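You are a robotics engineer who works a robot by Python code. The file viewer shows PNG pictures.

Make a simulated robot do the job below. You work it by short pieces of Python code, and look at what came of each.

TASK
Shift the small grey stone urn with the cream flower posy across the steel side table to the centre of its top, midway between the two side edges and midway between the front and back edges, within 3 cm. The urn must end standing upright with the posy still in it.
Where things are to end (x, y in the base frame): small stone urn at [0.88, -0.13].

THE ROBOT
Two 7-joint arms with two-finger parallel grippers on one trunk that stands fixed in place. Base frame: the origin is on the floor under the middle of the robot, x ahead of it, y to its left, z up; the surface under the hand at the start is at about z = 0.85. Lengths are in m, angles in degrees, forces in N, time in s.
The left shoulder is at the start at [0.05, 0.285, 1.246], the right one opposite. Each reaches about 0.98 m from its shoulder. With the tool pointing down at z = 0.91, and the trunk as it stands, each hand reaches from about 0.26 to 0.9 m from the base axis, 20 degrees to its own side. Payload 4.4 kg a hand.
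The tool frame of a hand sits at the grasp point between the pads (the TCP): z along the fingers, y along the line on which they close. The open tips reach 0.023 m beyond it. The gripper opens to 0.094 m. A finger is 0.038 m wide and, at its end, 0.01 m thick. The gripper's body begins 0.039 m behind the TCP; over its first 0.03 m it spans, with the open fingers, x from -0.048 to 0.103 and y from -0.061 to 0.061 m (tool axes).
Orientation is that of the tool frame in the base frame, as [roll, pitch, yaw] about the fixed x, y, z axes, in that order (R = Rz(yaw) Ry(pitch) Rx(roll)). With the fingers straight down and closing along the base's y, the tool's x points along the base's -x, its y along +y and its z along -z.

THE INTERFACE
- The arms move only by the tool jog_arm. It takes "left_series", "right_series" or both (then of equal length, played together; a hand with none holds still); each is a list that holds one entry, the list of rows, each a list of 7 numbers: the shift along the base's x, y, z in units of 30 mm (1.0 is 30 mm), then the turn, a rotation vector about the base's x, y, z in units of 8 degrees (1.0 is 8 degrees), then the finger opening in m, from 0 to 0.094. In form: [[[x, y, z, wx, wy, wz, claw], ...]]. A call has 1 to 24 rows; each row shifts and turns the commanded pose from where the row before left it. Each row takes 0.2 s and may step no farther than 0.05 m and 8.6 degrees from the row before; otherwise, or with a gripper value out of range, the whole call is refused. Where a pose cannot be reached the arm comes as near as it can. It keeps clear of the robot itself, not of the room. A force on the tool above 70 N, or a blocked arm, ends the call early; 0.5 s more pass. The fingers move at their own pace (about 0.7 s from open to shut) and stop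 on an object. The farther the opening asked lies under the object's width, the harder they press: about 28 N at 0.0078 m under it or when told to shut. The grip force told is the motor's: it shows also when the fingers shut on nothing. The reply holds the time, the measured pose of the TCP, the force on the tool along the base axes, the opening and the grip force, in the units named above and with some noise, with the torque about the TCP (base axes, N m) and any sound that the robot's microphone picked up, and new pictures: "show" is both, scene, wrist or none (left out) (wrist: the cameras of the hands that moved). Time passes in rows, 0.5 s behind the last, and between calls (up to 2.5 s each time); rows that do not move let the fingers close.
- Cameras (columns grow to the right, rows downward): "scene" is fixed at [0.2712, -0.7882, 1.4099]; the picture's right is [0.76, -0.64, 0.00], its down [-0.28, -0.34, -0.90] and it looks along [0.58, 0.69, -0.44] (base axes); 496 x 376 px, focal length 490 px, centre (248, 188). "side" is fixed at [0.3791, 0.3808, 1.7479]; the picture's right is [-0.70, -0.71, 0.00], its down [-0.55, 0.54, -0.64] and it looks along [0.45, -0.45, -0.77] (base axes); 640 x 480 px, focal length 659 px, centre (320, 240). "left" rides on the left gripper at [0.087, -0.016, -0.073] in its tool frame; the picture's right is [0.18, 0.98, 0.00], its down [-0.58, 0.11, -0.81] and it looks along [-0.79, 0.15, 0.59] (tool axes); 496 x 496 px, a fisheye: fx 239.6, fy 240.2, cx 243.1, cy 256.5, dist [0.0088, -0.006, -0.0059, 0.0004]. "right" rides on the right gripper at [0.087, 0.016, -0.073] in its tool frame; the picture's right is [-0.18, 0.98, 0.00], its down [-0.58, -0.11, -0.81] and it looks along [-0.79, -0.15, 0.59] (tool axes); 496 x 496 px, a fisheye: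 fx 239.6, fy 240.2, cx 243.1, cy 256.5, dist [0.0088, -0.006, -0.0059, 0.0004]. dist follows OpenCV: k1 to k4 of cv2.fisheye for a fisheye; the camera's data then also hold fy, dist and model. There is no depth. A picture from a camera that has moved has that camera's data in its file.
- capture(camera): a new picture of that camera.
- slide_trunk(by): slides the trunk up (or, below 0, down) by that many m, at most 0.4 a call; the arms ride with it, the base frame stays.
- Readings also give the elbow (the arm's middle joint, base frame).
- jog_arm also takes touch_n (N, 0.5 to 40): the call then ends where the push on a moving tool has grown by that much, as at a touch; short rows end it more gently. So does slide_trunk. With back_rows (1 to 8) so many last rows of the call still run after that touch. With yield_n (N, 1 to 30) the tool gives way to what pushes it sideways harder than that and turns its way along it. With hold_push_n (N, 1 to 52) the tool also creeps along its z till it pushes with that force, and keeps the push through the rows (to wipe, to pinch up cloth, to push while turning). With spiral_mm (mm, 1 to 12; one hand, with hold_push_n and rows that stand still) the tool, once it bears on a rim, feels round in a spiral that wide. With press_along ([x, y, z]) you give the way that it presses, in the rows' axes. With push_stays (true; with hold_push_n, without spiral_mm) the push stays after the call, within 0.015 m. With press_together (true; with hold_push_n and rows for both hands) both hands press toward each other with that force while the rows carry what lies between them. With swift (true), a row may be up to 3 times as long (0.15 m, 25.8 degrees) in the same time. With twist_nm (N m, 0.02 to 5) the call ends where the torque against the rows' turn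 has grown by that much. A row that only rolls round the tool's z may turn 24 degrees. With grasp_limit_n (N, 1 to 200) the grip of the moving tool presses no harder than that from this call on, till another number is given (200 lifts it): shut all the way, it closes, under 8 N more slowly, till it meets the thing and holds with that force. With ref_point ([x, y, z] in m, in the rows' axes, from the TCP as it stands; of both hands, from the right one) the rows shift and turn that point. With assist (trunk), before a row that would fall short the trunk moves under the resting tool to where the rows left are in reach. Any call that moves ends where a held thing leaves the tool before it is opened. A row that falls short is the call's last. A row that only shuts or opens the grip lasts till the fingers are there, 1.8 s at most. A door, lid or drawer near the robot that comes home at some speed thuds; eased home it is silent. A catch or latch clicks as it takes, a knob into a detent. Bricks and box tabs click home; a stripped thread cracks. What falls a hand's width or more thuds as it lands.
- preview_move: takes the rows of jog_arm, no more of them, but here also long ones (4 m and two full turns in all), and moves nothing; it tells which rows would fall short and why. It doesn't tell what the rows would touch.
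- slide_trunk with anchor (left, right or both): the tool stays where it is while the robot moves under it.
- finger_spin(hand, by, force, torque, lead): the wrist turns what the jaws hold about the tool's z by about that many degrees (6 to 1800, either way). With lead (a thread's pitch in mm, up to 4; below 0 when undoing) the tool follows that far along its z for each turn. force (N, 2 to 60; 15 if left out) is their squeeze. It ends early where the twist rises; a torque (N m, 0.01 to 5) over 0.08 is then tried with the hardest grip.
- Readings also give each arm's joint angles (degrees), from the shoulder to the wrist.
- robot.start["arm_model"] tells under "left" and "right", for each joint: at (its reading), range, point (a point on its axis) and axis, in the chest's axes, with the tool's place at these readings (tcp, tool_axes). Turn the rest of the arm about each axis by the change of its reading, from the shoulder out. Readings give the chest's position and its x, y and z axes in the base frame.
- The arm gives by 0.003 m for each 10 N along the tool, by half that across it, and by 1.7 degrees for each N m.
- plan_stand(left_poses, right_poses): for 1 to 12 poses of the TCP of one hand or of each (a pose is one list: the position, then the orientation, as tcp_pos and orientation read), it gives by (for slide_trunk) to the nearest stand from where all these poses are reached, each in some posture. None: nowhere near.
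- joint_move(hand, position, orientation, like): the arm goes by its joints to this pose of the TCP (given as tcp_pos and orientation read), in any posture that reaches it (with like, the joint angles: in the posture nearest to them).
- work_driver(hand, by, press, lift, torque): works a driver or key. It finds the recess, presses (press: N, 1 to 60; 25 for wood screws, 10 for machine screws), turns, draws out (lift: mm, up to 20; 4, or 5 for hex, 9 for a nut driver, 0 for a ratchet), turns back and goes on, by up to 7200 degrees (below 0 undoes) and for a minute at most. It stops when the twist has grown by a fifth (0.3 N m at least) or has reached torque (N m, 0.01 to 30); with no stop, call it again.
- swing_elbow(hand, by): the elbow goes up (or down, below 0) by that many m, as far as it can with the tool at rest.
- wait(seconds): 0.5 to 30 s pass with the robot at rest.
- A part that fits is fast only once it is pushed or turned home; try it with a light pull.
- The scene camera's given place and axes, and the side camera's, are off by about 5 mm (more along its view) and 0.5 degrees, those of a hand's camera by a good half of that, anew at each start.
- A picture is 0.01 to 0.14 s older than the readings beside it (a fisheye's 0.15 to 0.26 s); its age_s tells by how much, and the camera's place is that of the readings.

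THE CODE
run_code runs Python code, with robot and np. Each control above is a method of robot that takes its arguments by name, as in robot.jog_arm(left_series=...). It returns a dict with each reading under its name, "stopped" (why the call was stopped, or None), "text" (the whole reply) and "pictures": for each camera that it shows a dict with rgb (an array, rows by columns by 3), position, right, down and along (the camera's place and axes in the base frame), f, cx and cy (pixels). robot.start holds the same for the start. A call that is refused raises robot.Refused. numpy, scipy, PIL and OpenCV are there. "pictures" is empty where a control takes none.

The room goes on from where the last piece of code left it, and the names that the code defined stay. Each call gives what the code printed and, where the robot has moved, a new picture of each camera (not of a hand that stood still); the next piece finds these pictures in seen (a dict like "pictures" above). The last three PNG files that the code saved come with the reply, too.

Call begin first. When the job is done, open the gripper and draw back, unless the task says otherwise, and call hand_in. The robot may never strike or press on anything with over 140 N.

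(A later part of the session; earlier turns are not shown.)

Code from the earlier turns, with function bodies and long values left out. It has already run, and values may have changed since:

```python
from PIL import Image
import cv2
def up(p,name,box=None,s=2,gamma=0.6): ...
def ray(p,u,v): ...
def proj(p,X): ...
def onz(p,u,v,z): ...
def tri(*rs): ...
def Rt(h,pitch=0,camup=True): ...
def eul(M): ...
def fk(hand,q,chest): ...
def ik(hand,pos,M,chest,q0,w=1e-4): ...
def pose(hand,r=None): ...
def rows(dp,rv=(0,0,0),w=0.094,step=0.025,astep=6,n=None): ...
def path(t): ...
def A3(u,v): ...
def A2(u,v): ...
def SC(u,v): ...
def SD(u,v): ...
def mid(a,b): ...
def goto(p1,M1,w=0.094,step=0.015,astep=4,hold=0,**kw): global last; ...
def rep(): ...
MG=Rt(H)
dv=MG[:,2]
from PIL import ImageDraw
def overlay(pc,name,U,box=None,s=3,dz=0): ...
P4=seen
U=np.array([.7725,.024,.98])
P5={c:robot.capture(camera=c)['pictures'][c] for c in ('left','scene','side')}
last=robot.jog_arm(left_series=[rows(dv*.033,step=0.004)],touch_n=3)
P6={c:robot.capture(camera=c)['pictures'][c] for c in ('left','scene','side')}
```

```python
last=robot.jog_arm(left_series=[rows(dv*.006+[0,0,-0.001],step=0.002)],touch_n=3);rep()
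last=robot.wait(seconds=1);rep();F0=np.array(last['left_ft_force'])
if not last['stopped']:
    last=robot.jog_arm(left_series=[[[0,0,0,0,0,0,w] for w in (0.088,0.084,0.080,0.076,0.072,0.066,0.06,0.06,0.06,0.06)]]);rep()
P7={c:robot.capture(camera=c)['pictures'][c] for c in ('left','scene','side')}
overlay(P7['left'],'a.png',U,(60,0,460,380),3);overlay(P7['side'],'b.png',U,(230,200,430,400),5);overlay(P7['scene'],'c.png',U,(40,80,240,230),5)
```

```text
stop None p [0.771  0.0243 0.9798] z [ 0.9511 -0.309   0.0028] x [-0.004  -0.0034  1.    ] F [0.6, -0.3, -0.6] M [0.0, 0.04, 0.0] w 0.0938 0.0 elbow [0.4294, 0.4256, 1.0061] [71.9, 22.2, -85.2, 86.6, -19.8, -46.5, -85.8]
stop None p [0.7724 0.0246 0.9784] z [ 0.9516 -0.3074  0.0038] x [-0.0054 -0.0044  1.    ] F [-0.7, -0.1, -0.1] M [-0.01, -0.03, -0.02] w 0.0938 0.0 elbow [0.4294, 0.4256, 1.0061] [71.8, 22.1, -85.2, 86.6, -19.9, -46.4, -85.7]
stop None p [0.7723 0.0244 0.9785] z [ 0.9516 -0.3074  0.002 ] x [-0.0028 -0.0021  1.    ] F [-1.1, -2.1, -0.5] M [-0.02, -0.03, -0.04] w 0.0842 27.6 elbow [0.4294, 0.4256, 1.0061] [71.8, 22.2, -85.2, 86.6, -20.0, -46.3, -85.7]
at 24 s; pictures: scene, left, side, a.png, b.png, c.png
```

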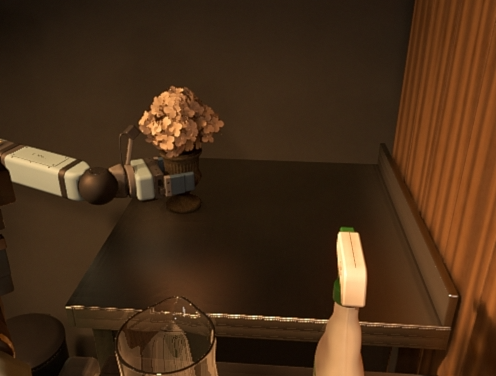

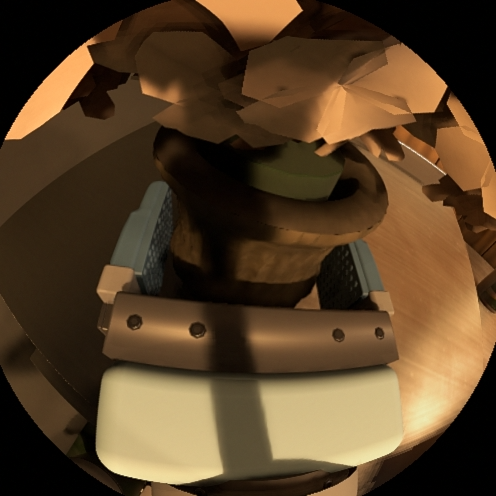

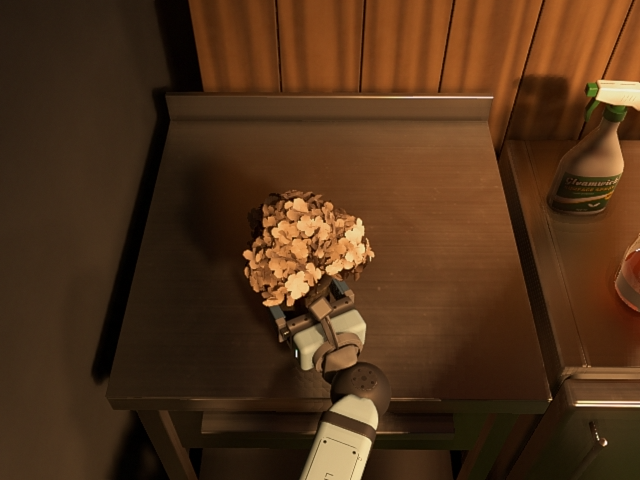

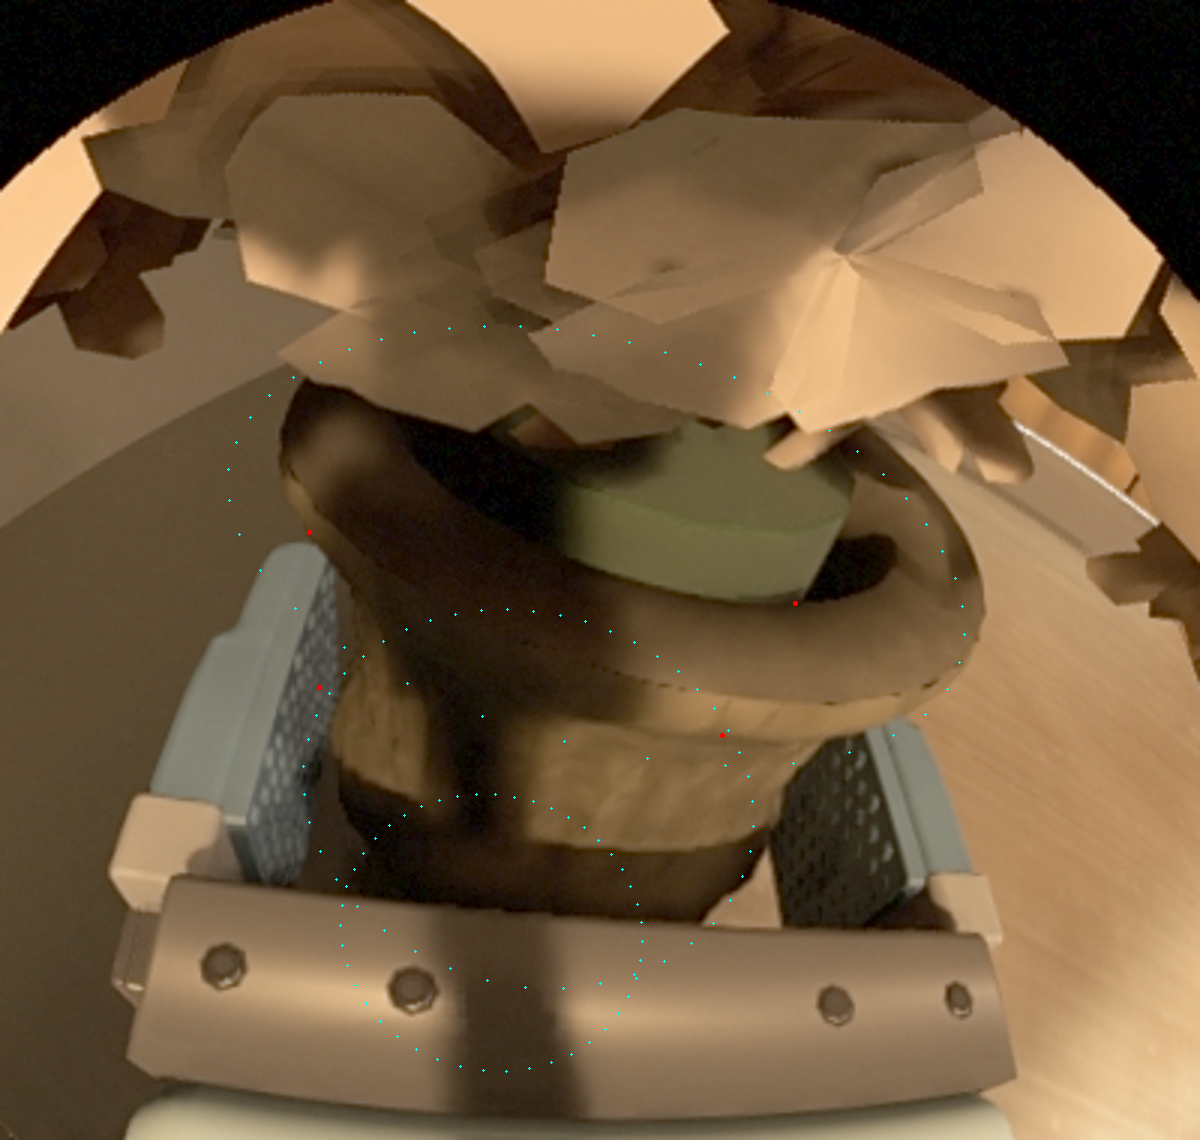

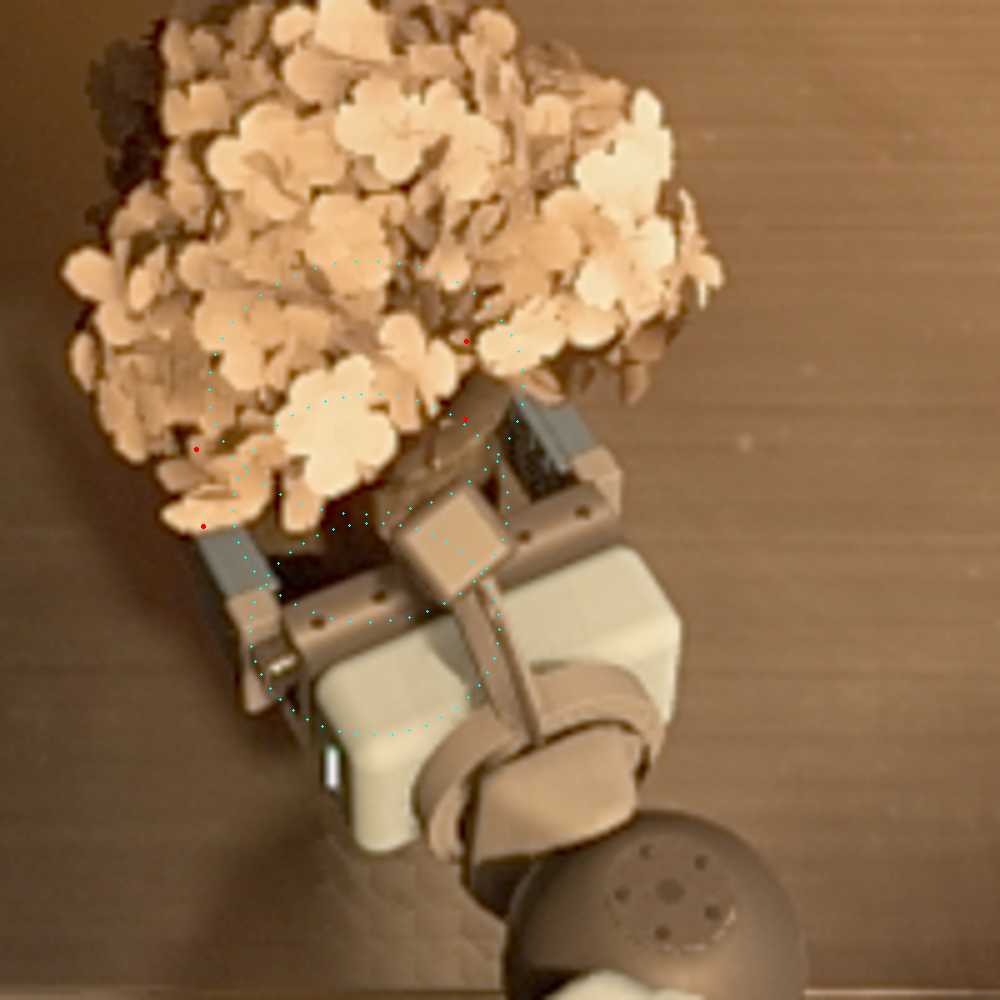

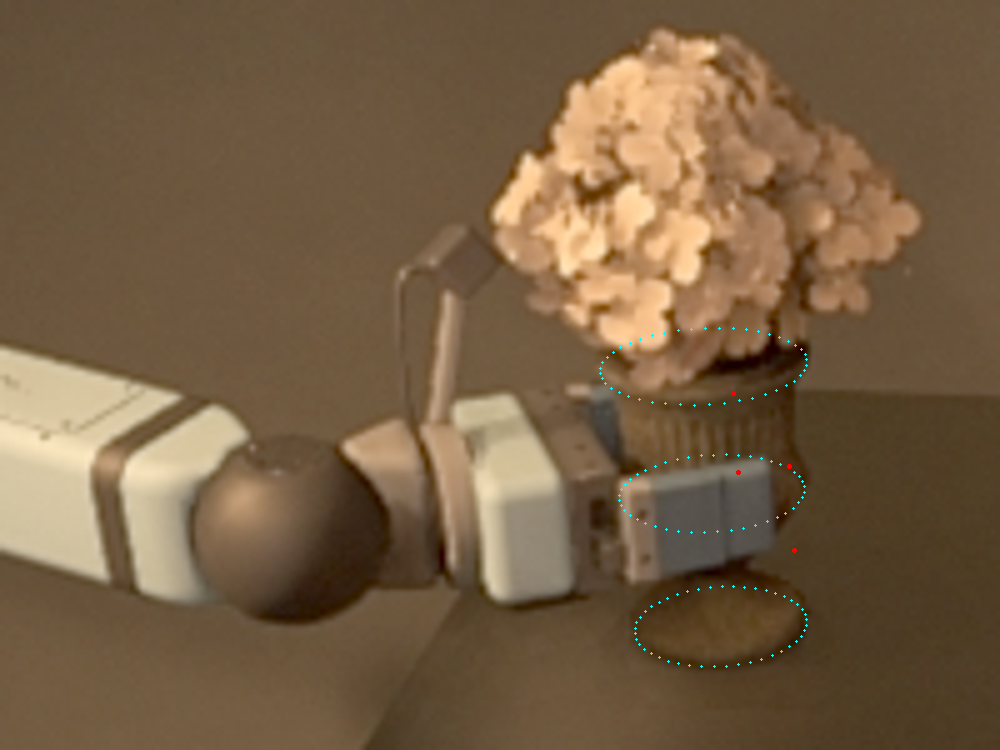

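```python
W=0.06
pg,Mg=pose('left')
last=robot.jog_arm(left_series=[rows((0,0,.018),w=W,step=0.003)+[[0,0,0,0,0,0,W]]*4]);rep()
P8={c:robot.capture(camera=c)['pictures'][c] for c in ('left','scene','side')}
overlay(P8['scene'],'c.png',U,(40,70,240,230),5,dz=pose('left')[0][2]-pg[2])
```

```text
stop None p [0.7732 0.0242 0.998 ] z [ 0.9516 -0.3074  0.0052] x [-0.0051  0.0012  1.    ] F [0.1, 3.0, 0.6] M [-0.16, 0.03, 0.02] w 0.0867 28.1 elbow [0.4308, 0.4268, 1.0188] [73.3, 22.4, -84.8, 87.3, -17.7, -46.7, -87.0]
at 26 s; pictures: scene, left, side, c.png
```

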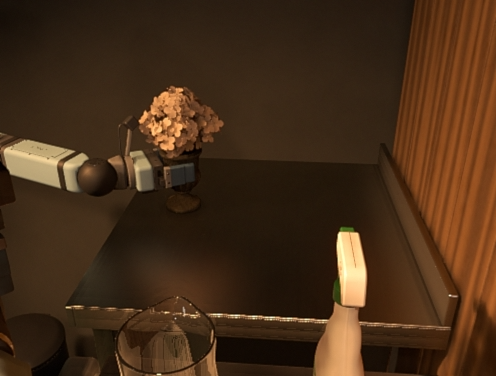

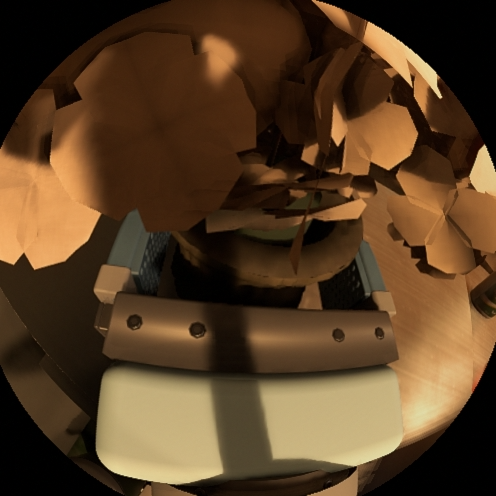

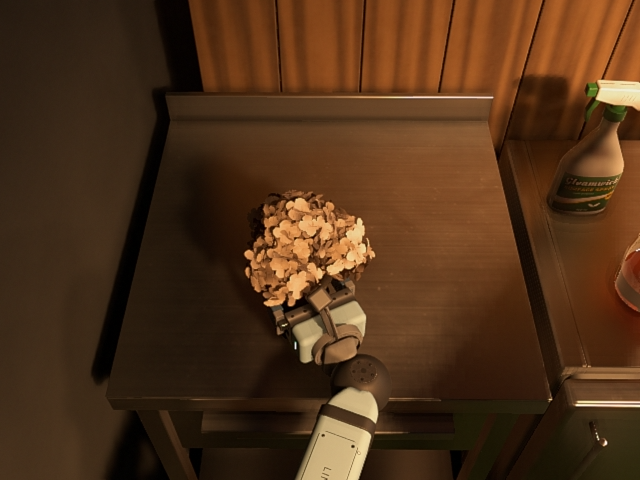

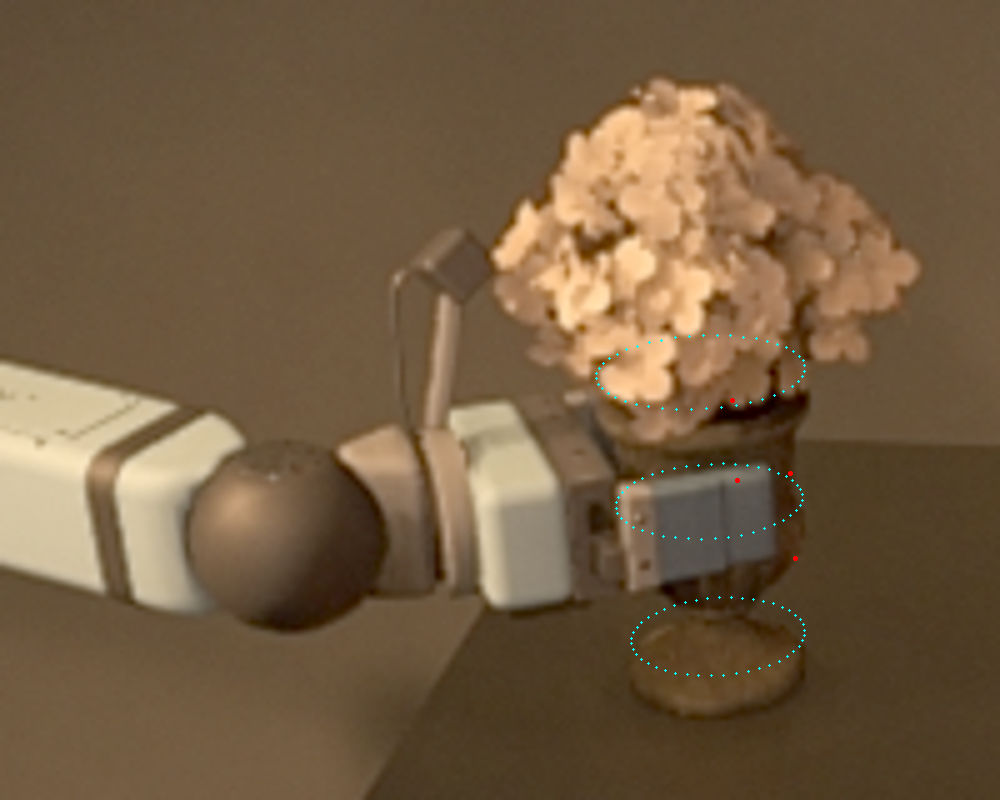

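```python
print(last['text'])
last=robot.wait(seconds=1.5);rep()
last=robot.jog_arm(left_series=[rows((0,0,.003),w=W,step=0.003)]);rep()
last=robot.wait(seconds=0.5);rep()
last=robot.wait(seconds=1);rep()
P9={c:robot.capture(camera=c)['pictures'][c] for c in ('left','scene','side')}
overlay(P9['scene'],'c.png',U,(40,70,240,230),5);up(P9['left'],'a.png',s=2,gamma=0.45);overlay(P9['side'],'b.png',U,(230,200,430,400),5)
```

```text
time_s: 25.9
left_tcp_pos: [0.7732, 0.0242, 0.998]
left_orientation: [-4.7, -89.7, 166.8]
left_ft_force: [0.1, 3.0, 0.6]
left_mean force: [0.4, 1.23, 0.12]
left_moment: [-0.16, 0.03, 0.02]
left_width: 0.0867
left_gripper_force: 28.1
left_joint angles: [73.3, 22.4, -84.8, 87.3, -17.7, -46.7, -87.0]
left_elbow: [0.4308, 0.4268, 1.0188]
right_tcp_pos: [0.3254, -0.3081, 1.1404]
right_orientation: [-180.0, 0.0, -180.0]
right_ft_force: [-0.2, -0.1, -0.1]
right_mean force: [0.23, 0.14, -0.06]
right_moment: [-0.02, 0.03, 0.01]
right_width: 0.094
right_gripper_force: 0.1
right_joint angles: [100.6, 68.3, -66.3, 138.7, -61.0, 108.2, -104.0]
right_elbow: [0.2169, -0.6672, 1.1648]
left joints allow a turn about the tool's z of: [140.0, -190.0]
trunk travel left (down, up): [-0.21, 0.354]
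chest position: [0.0001, 0.0006, 1.1281]
chest axes: [[1.0, 0.0, 0.0], [0.0, 1.0, -0.0002], [0.0, 0.0002, 1.0]]
stop None p [0.7731 0.0242 0.998 ] z [ 0.9521 -0.3057  0.007 ] x [-0.0067  0.0018  1.    ] F [1.3, 2.3, 1.5] M [-0.13, -0.01, 0.04] w 0.0867 28.1 elbow [0.4308, 0.4268, 1.0188] [73.3, 22.3, -84.8, 87.3, -17.7, -46.7, -87.0]
stop None p [0.7727 0.0242 0.9981] z [ 0.9516 -0.3074 -0.    ] x [ 0. -0.  1.] F [1.3, -0.5, -5.9] M [-0.06, 0.07, 0.04] w 0.0867 28.3 elbow [0.4301, 0.4282, 1.0175] [73.5, 22.5, -84.8, 87.6, -17.1, -46.8, -87.3]
stop None p [0.7734 0.0252 0.9997] z [ 0.9521 -0.3057 -0.0031] x [ 0.0024 -0.0025  1.    ] F [0.4, -0.1, -7.9] M [0.01, 0.1, 0.01] w 0.0867 28.5 elbow [0.4314, 0.4245, 1.0178] [73.7, 22.5, -84.9, 87.7, -16.6, -46.9, -87.7]
stop None p [0.7733 0.0249 1.0001] z [ 0.9521 -0.3057 -0.0031] x [ 0.0025 -0.0025  1.    ] F [0.7, -0.6, -7.2] M [0.02, 0.06, 0.05] w 0.0867 28.2 elbow [0.4314, 0.4245, 1.0178] [73.7, 22.5, -84.9, 87.7, -16.5, -46.9, -87.7]
at 29 s; pictures: scene, left, side, c.png, a.png, b.png
```

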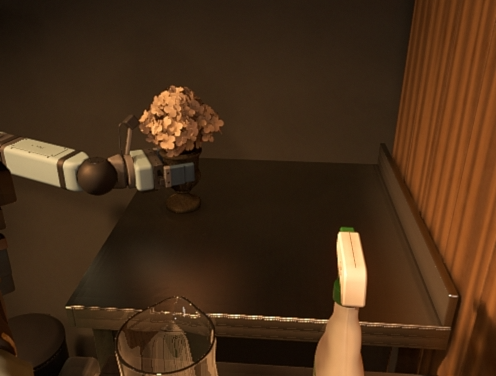

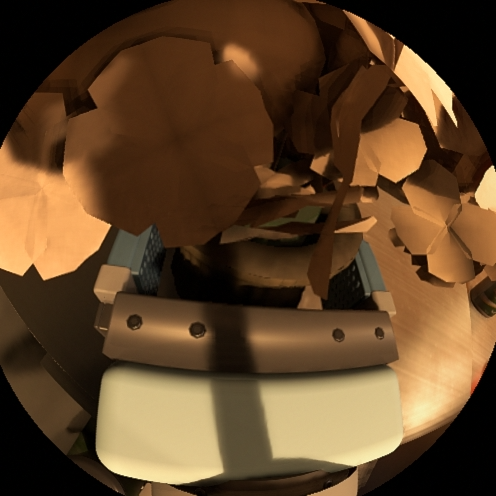

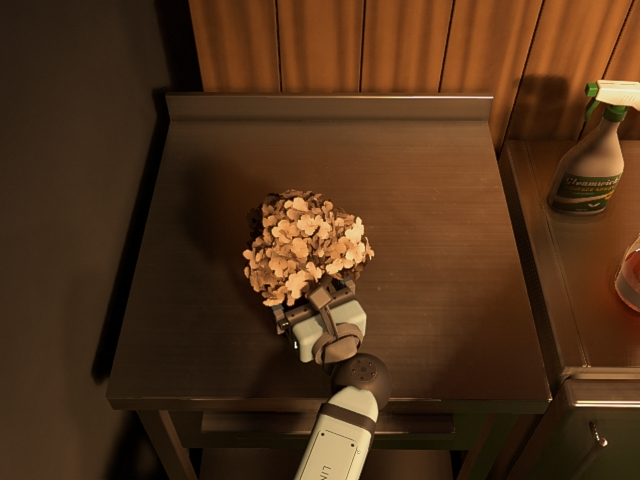

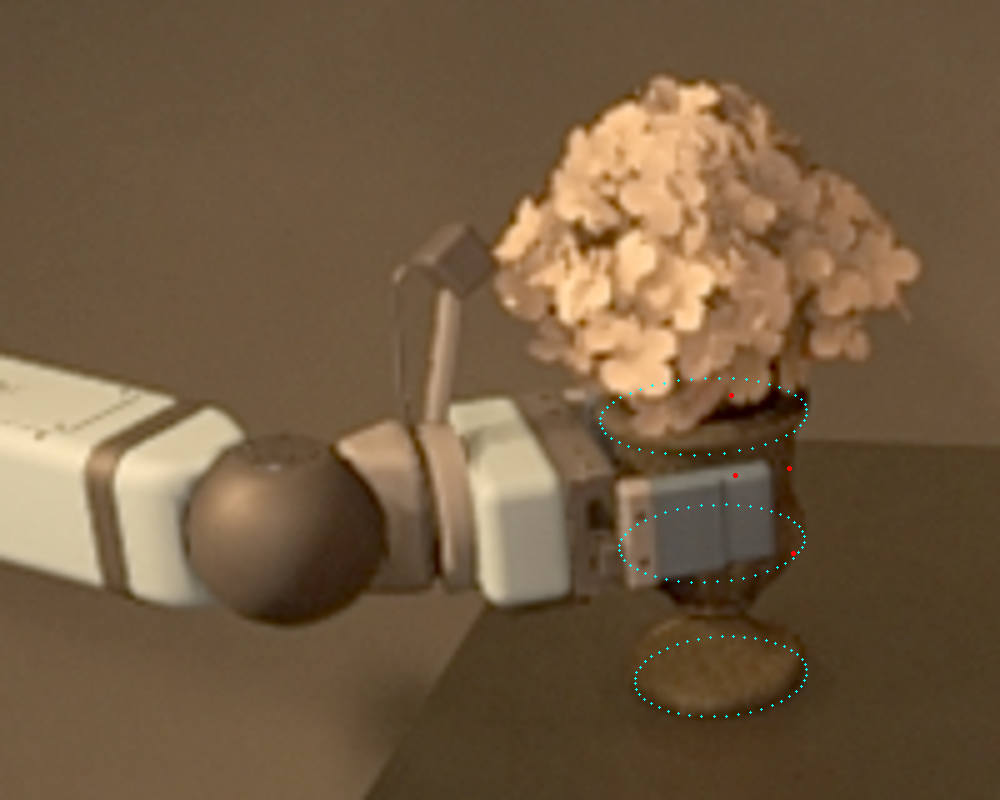

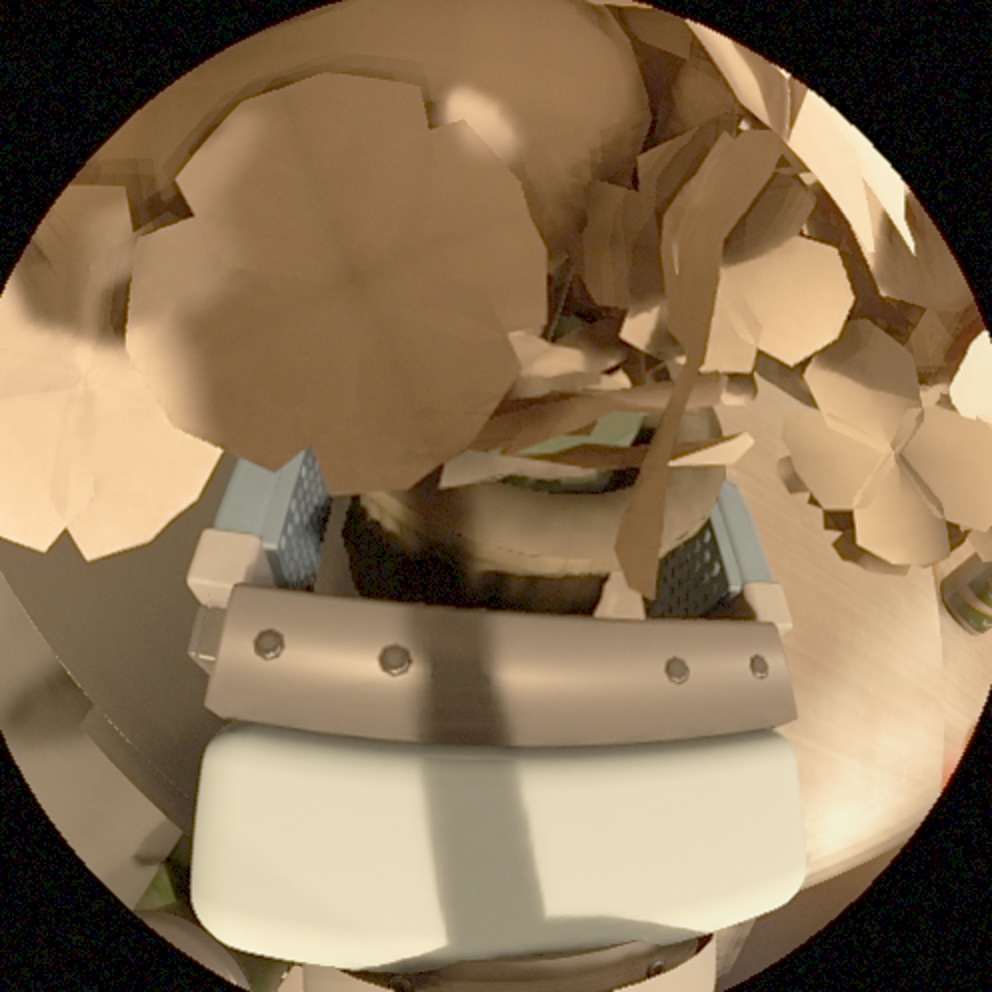

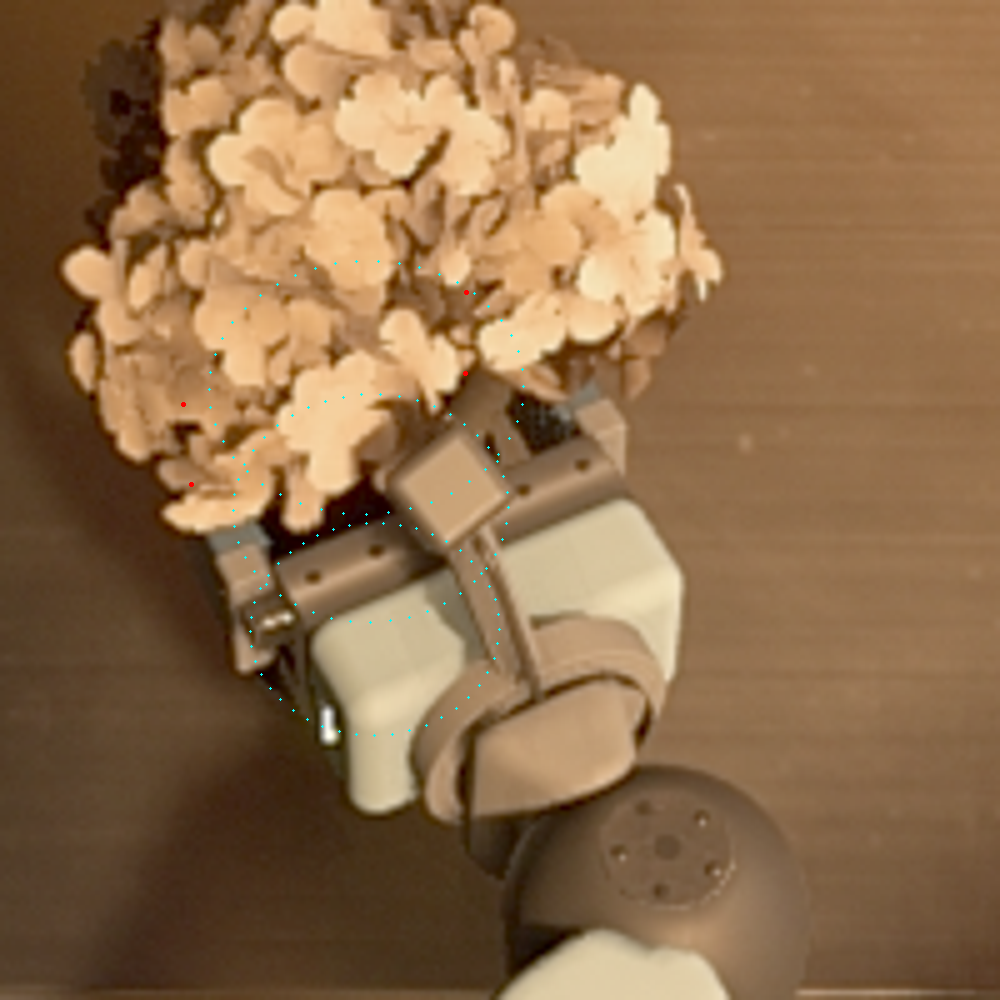

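```python
last=robot.jog_arm(left_series=[rows((0,0,.005),w=W,step=0.001)+[[0,0,0,0,0,0,W]]*4]);rep();print(last.get('left_mean force'))
last=robot.wait(seconds=2);rep();print(last.get('left_mean force'))
P10={c:robot.capture(camera=c)['pictures'][c] for c in ('left','scene','side')}
overlay(P10['scene'],'c.png',U,(40,70,240,230),5);up(P10['left'],'a.png',s=2,gamma=0.45)
def shift(a,b,box,m=12):
    A=cv2.cvtColor(a['rgb'],cv2.COLOR_RGB2GRAY);B=cv2.cvtColor(b['rgb'],cv2.COLOR_RGB2GRAY)
    x0,y0,x1,y1=box;s=4
    T=cv2.resize(A[y0:y1,x0:x1],None,fx=s,fy=s,interpolation=cv2.INTER_CUBIC);I=cv2.resize(B[y0-m:y1+m,x0-m:x1+m],None,fx=s,fy=s,interpolation=cv2.INTER_CUBIC)
    r=cv2.matchTemplate(I,T,cv2.TM_CCOEFF_NORMED);_,v,_,l=cv2.minMaxLoc(r)
    return (l[0]/s-m,l[1]/s-m,round(v,2))
for nm,Q in (('P8',P8),('P9',P9),('P10',P10)):
    print(nm,'posy',shift(P7['scene'],Q['scene'],(150,82,228,150)),'foot',shift(P7['scene'],Q['scene'],(162,198,206,218)),'side',shift(P7['side'],Q['side'],(245,185,380,270)))
```

```text
stop None p [0.7718 0.0239 1.0051] z [ 0.9516 -0.3074 -0.0031] x [ 0.0025 -0.0024  1.    ] F [-0.1, -0.2, -7.2] M [0.04, 0.09, -0.01] w 0.0867 28.3 elbow [0.4315, 0.4281, 1.0232] [74.2, 22.6, -84.8, 88.0, -15.7, -47.1, -88.2]
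[0.0, 0.09, -7.61]
stop None p [0.7719 0.024  1.0051] z [ 0.9511 -0.309  -0.0031] x [ 0.0024 -0.0025  1.    ] F [0.6, -0.3, -7.9] M [0.01, 0.04, 0.01] w 0.0867 27.8 elbow [0.4315, 0.4281, 1.0232] [74.2, 22.6, -84.8, 88.0, -15.7, -47.0, -88.2]
[0.07, 0.03, -7.72]
P8 posy (0.25, 0.25, 0.98) foot (-0.5, 0.25, 0.44) side (1.25, 0.0, 0.97)
P9 posy (0.25, -0.5, 0.98) foot (-0.75, 0.0, 0.44) side (0.0, -0.75, 0.98)
P10 posy (0.0, -3.75, 0.99) foot (-0.75, -2.75, 0.58) side (0.0, -4.0, 0.98)
at 34 s; pictures: scene, left, side, c.png, a.png
```

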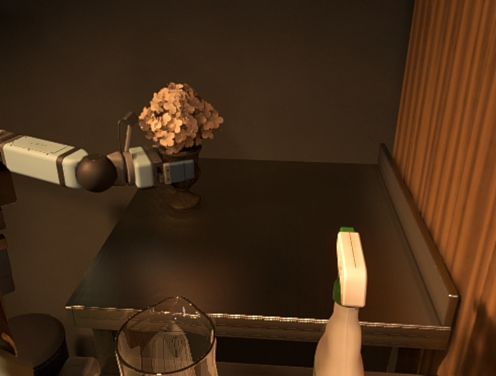

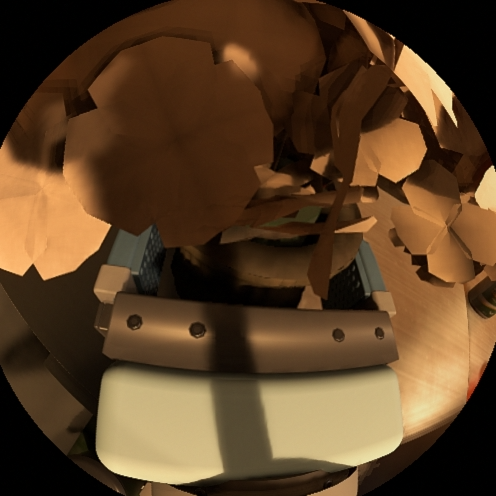

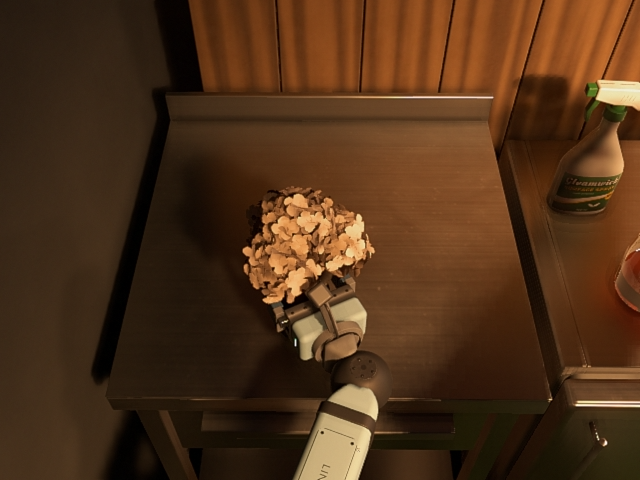

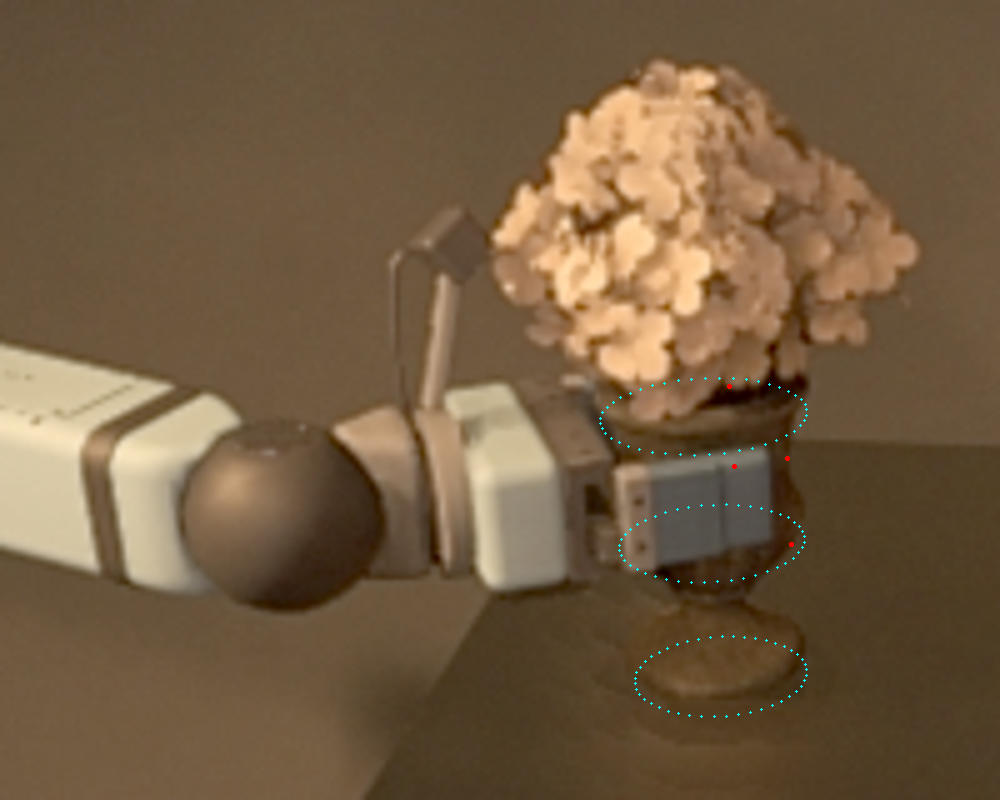

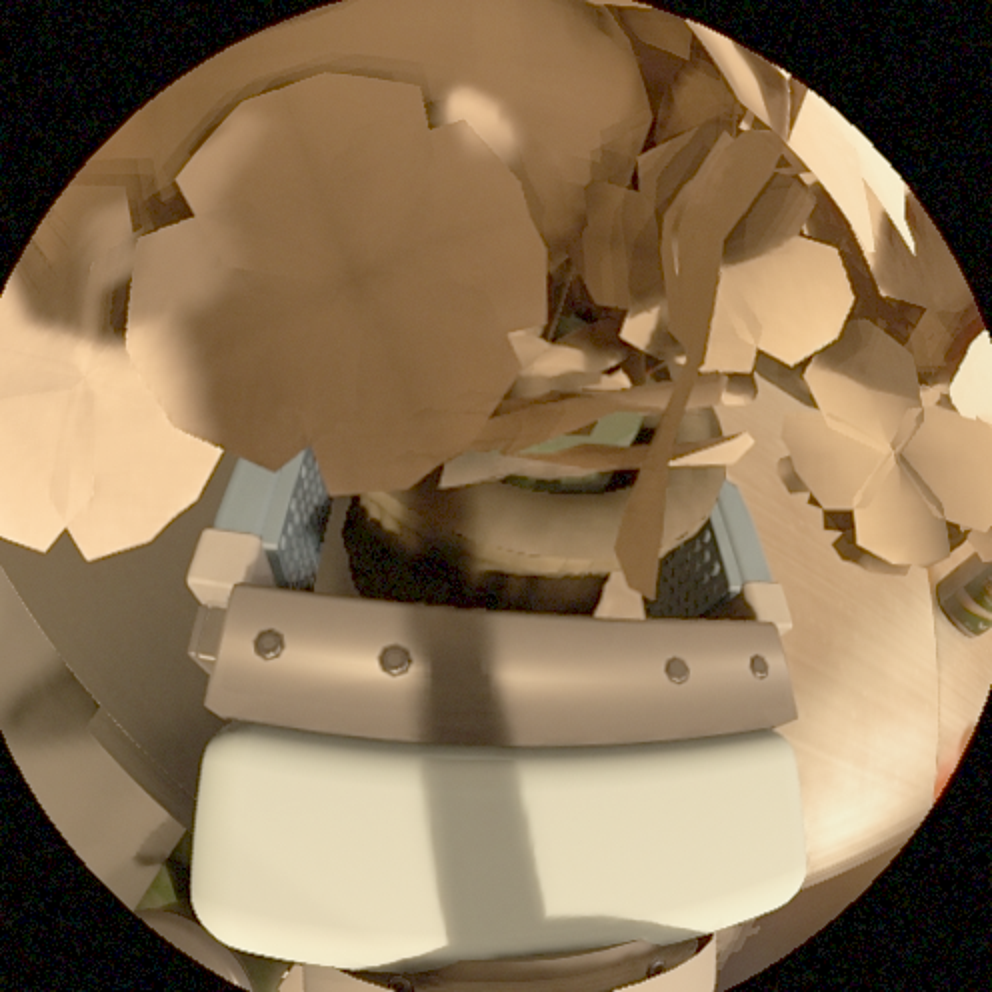

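```python
def smooth(dp,n,w):
    s=(1-np.cos(np.linspace(0,np.pi,n+1)))/2
    return [list(map(float,np.r_[np.array(dp)*d/0.03,0,0,0,w])) for d in np.diff(s)]
D=np.array([0.103,-0.153,0])
print(robot.preview_move(left_series=[rows(D,w=W)])['text'])
last=robot.jog_arm(left_series=[smooth(D/2+[0,0,0.002],20,W)+[[0,0,0,0,0,0,W]]*3]);rep();print(last.get('left_mean force'))
```

```text
every row is in reach
stop None p [ 0.8236 -0.0518  1.0077] z [ 0.9521 -0.3057 -0.0031] x [ 0.0024 -0.0025  1.    ] F [-0.2, -0.5, -7.7] M [0.05, 0.06, 0.04] w 0.0867 27.4 elbow [0.4544, 0.3365, 1.0265] [75.7, 9.7, -84.8, 70.6, -16.3, -42.7, -87.2]
[-0.07, 0.18, -7.49]
at 39 s; pictures: scene, left, side
```

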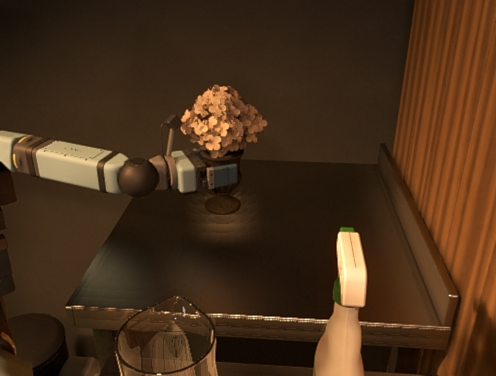

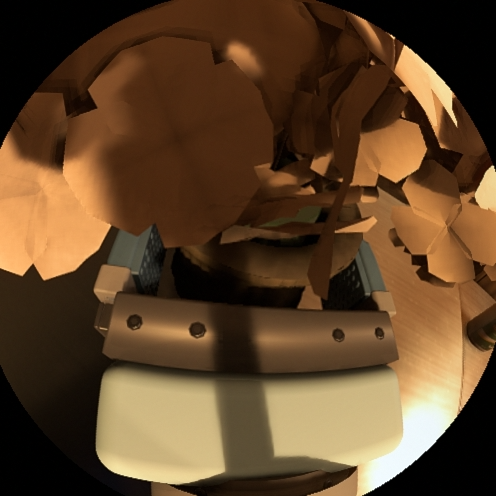

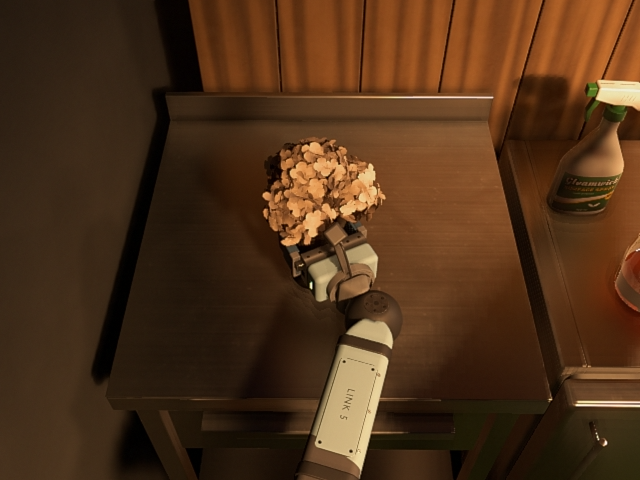

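```python
last=robot.jog_arm(left_series=[smooth(D/2,20,W)+[[0,0,0,0,0,0,W]]*3]);rep();print(last.get('left_mean force'))
P11={c:robot.capture(camera=c)['pictures'][c] for c in ('left','scene','side')}
UT=np.array([.88,-.13,0])
overlay(P11['scene'],'c.png',UT,(140,70,340,240),5,dz=0.008);overlay(P11['side'],'b.png',UT,(230,80,450,320),4,dz=0.008)
```

```text
stop None p [ 0.8735 -0.1274  1.0072] z [ 0.9516 -0.3074 -0.0031] x [ 0.0024 -0.0025  1.    ] F [-0.5, -1.0, -7.8] M [0.0, 0.09, 0.0] w 0.0867 28.5 elbow [0.4583, 0.2225, 1.0388] [77.0, -5.9, -83.8, 45.8, -19.7, -33.7, -83.8]
[0.14, -0.32, -7.81]
at 43 s; pictures: scene, left, side, c.png, b.png
```

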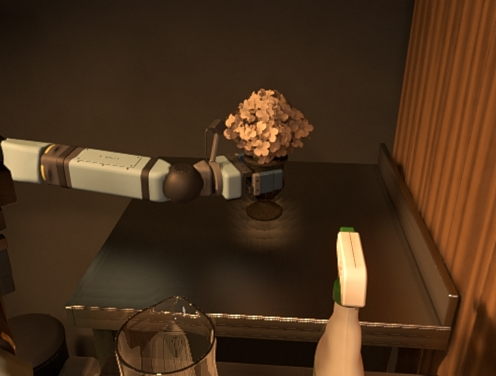

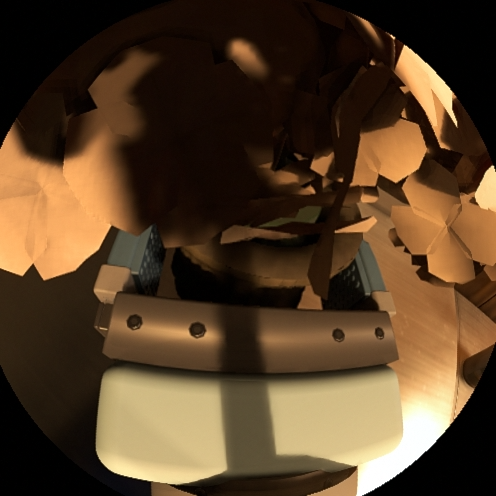

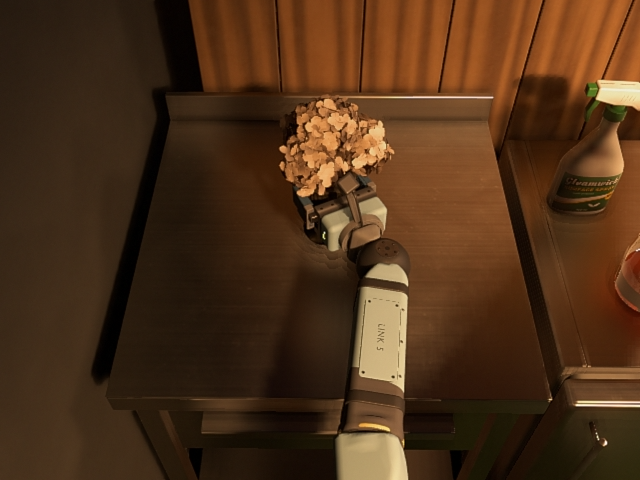

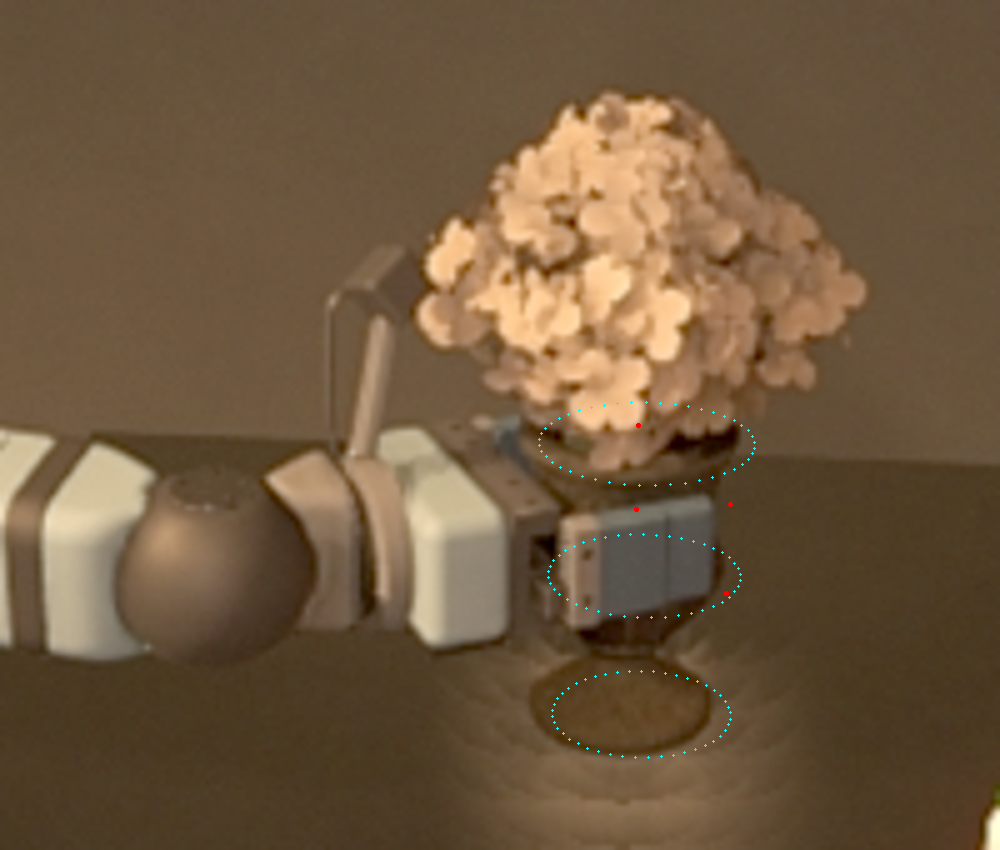

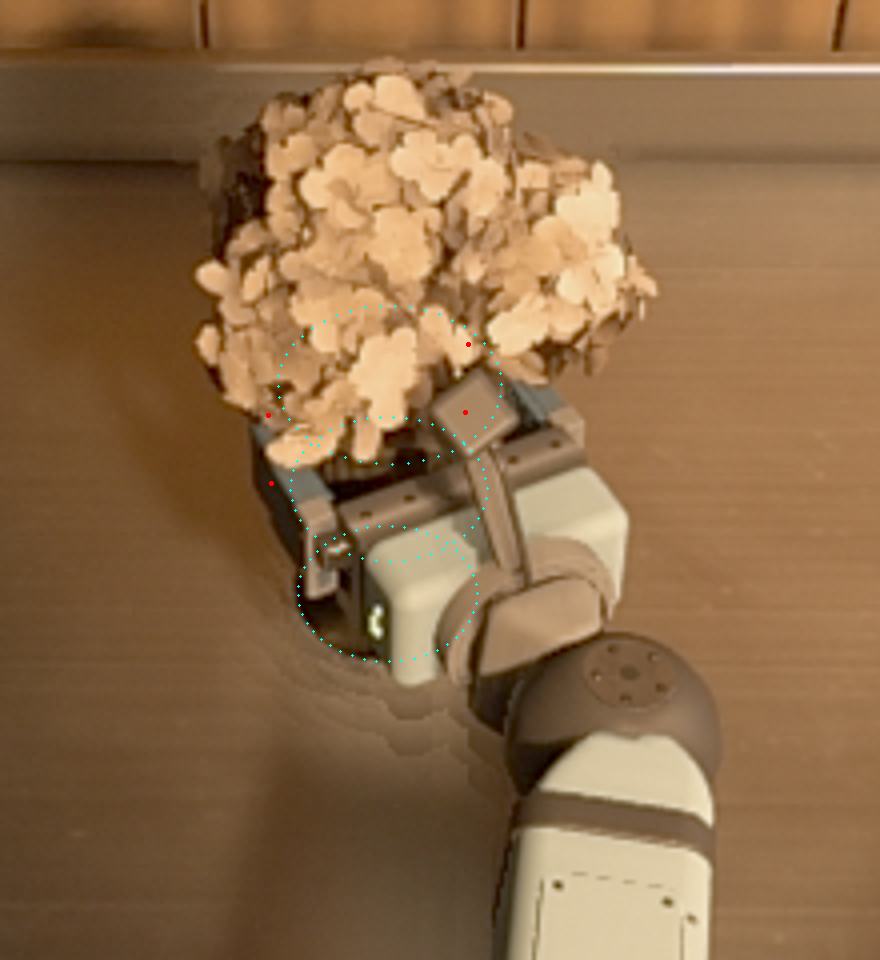

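```python
last=robot.jog_arm(left_series=[smooth((0.002,-0.002,-0.002),4,W)]);rep()
last=robot.jog_arm(left_series=[rows((0,0,-.012),w=W,step=0.0008)],touch_n=5);rep()
last=robot.wait(seconds=1);rep();print(last.get('left_mean force'))
```

```text
stop None p [ 0.8777 -0.13    1.0048] z [ 0.9516 -0.3073 -0.0047] x [ 0.0037 -0.0037  1.    ] F [-0.1, -0.6, -7.5] M [0.01, 0.07, -0.02] w 0.0867 28.3 elbow [0.4548, 0.2185, 1.0376] [77.0, -6.7, -83.7, 44.1, -20.3, -33.0, -83.2]
stop stopped in row 13 (left hand): the force on the tool changed by as much as was asked; the commanded pose now lies on the row's line, as far along as the tool got p [ 0.876 -0.13   0.998] z [ 0.9521 -0.3057 -0.0013] x [0.0022 0.0027 1.    ] F [2.0, 0.3, -5.6] M [0.01, 0.05, 0.05] w 0.0867 27.5 elbow [0.4505, 0.2178, 1.0369] [76.3, -6.9, -83.5, 43.8, -21.8, -32.9, -81.9]
stop None p [ 0.876  -0.1298  0.9981] z [ 0.9516 -0.3074 -0.0013] x [ 0.0009 -0.0015  1.    ] F [-0.6, 0.1, -5.8] M [-0.07, 0.09, 0.02] w 0.0867 28.3 elbow [0.4505, 0.2178, 1.0369] [76.3, -6.9, -83.6, 43.9, -21.9, -33.0, -82.1]
[-0.2, -0.35, -5.86]
at 48 s; pictures: scene, left, side
```

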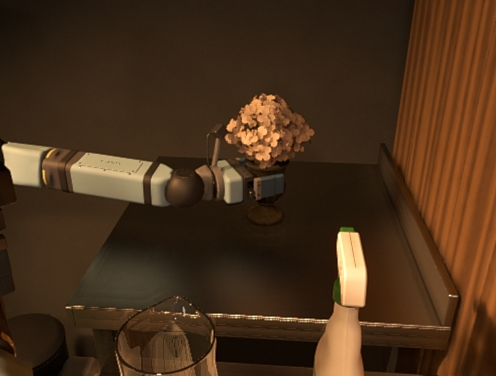

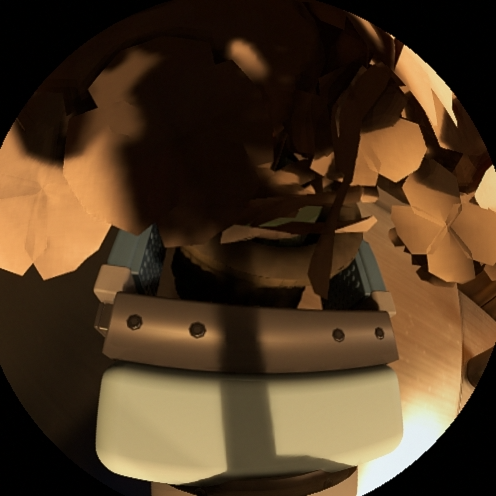

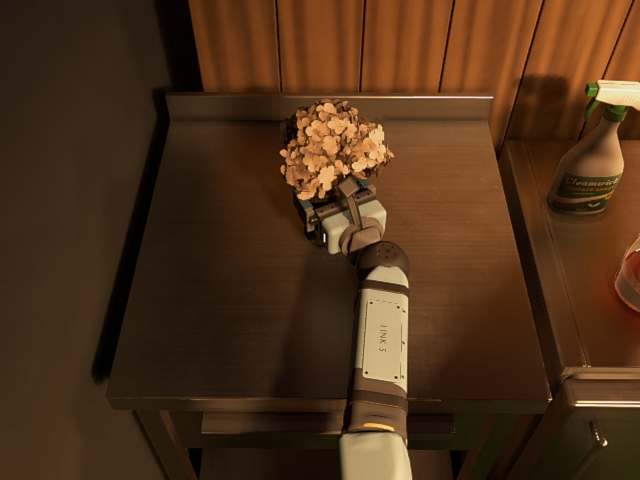

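```python
for i in range(4):
    last=robot.jog_arm(left_series=[rows((0,0,-.001),w=W,n=2)+[[0,0,0,0,0,0,W]]*4]);rep();f=last.get('left_mean force');print(f)
    if f[2]>-1.5: break
```

```text
stop None p [ 0.8762 -0.1296  0.998 ] z [ 0.9521 -0.3057  0.0031] x [-0.0024  0.0025  1.    ] F [0.3, 0.5, -1.0] M [-0.22, 0.04, 0.01] w 0.0867 27.7 elbow [0.4527, 0.2134, 1.0363] [76.2, -7.0, -83.5, 43.5, -22.4, -32.8, -81.6]
[-0.27, 0.77, -1.44]
at 50 s; pictures: scene, left, side
```

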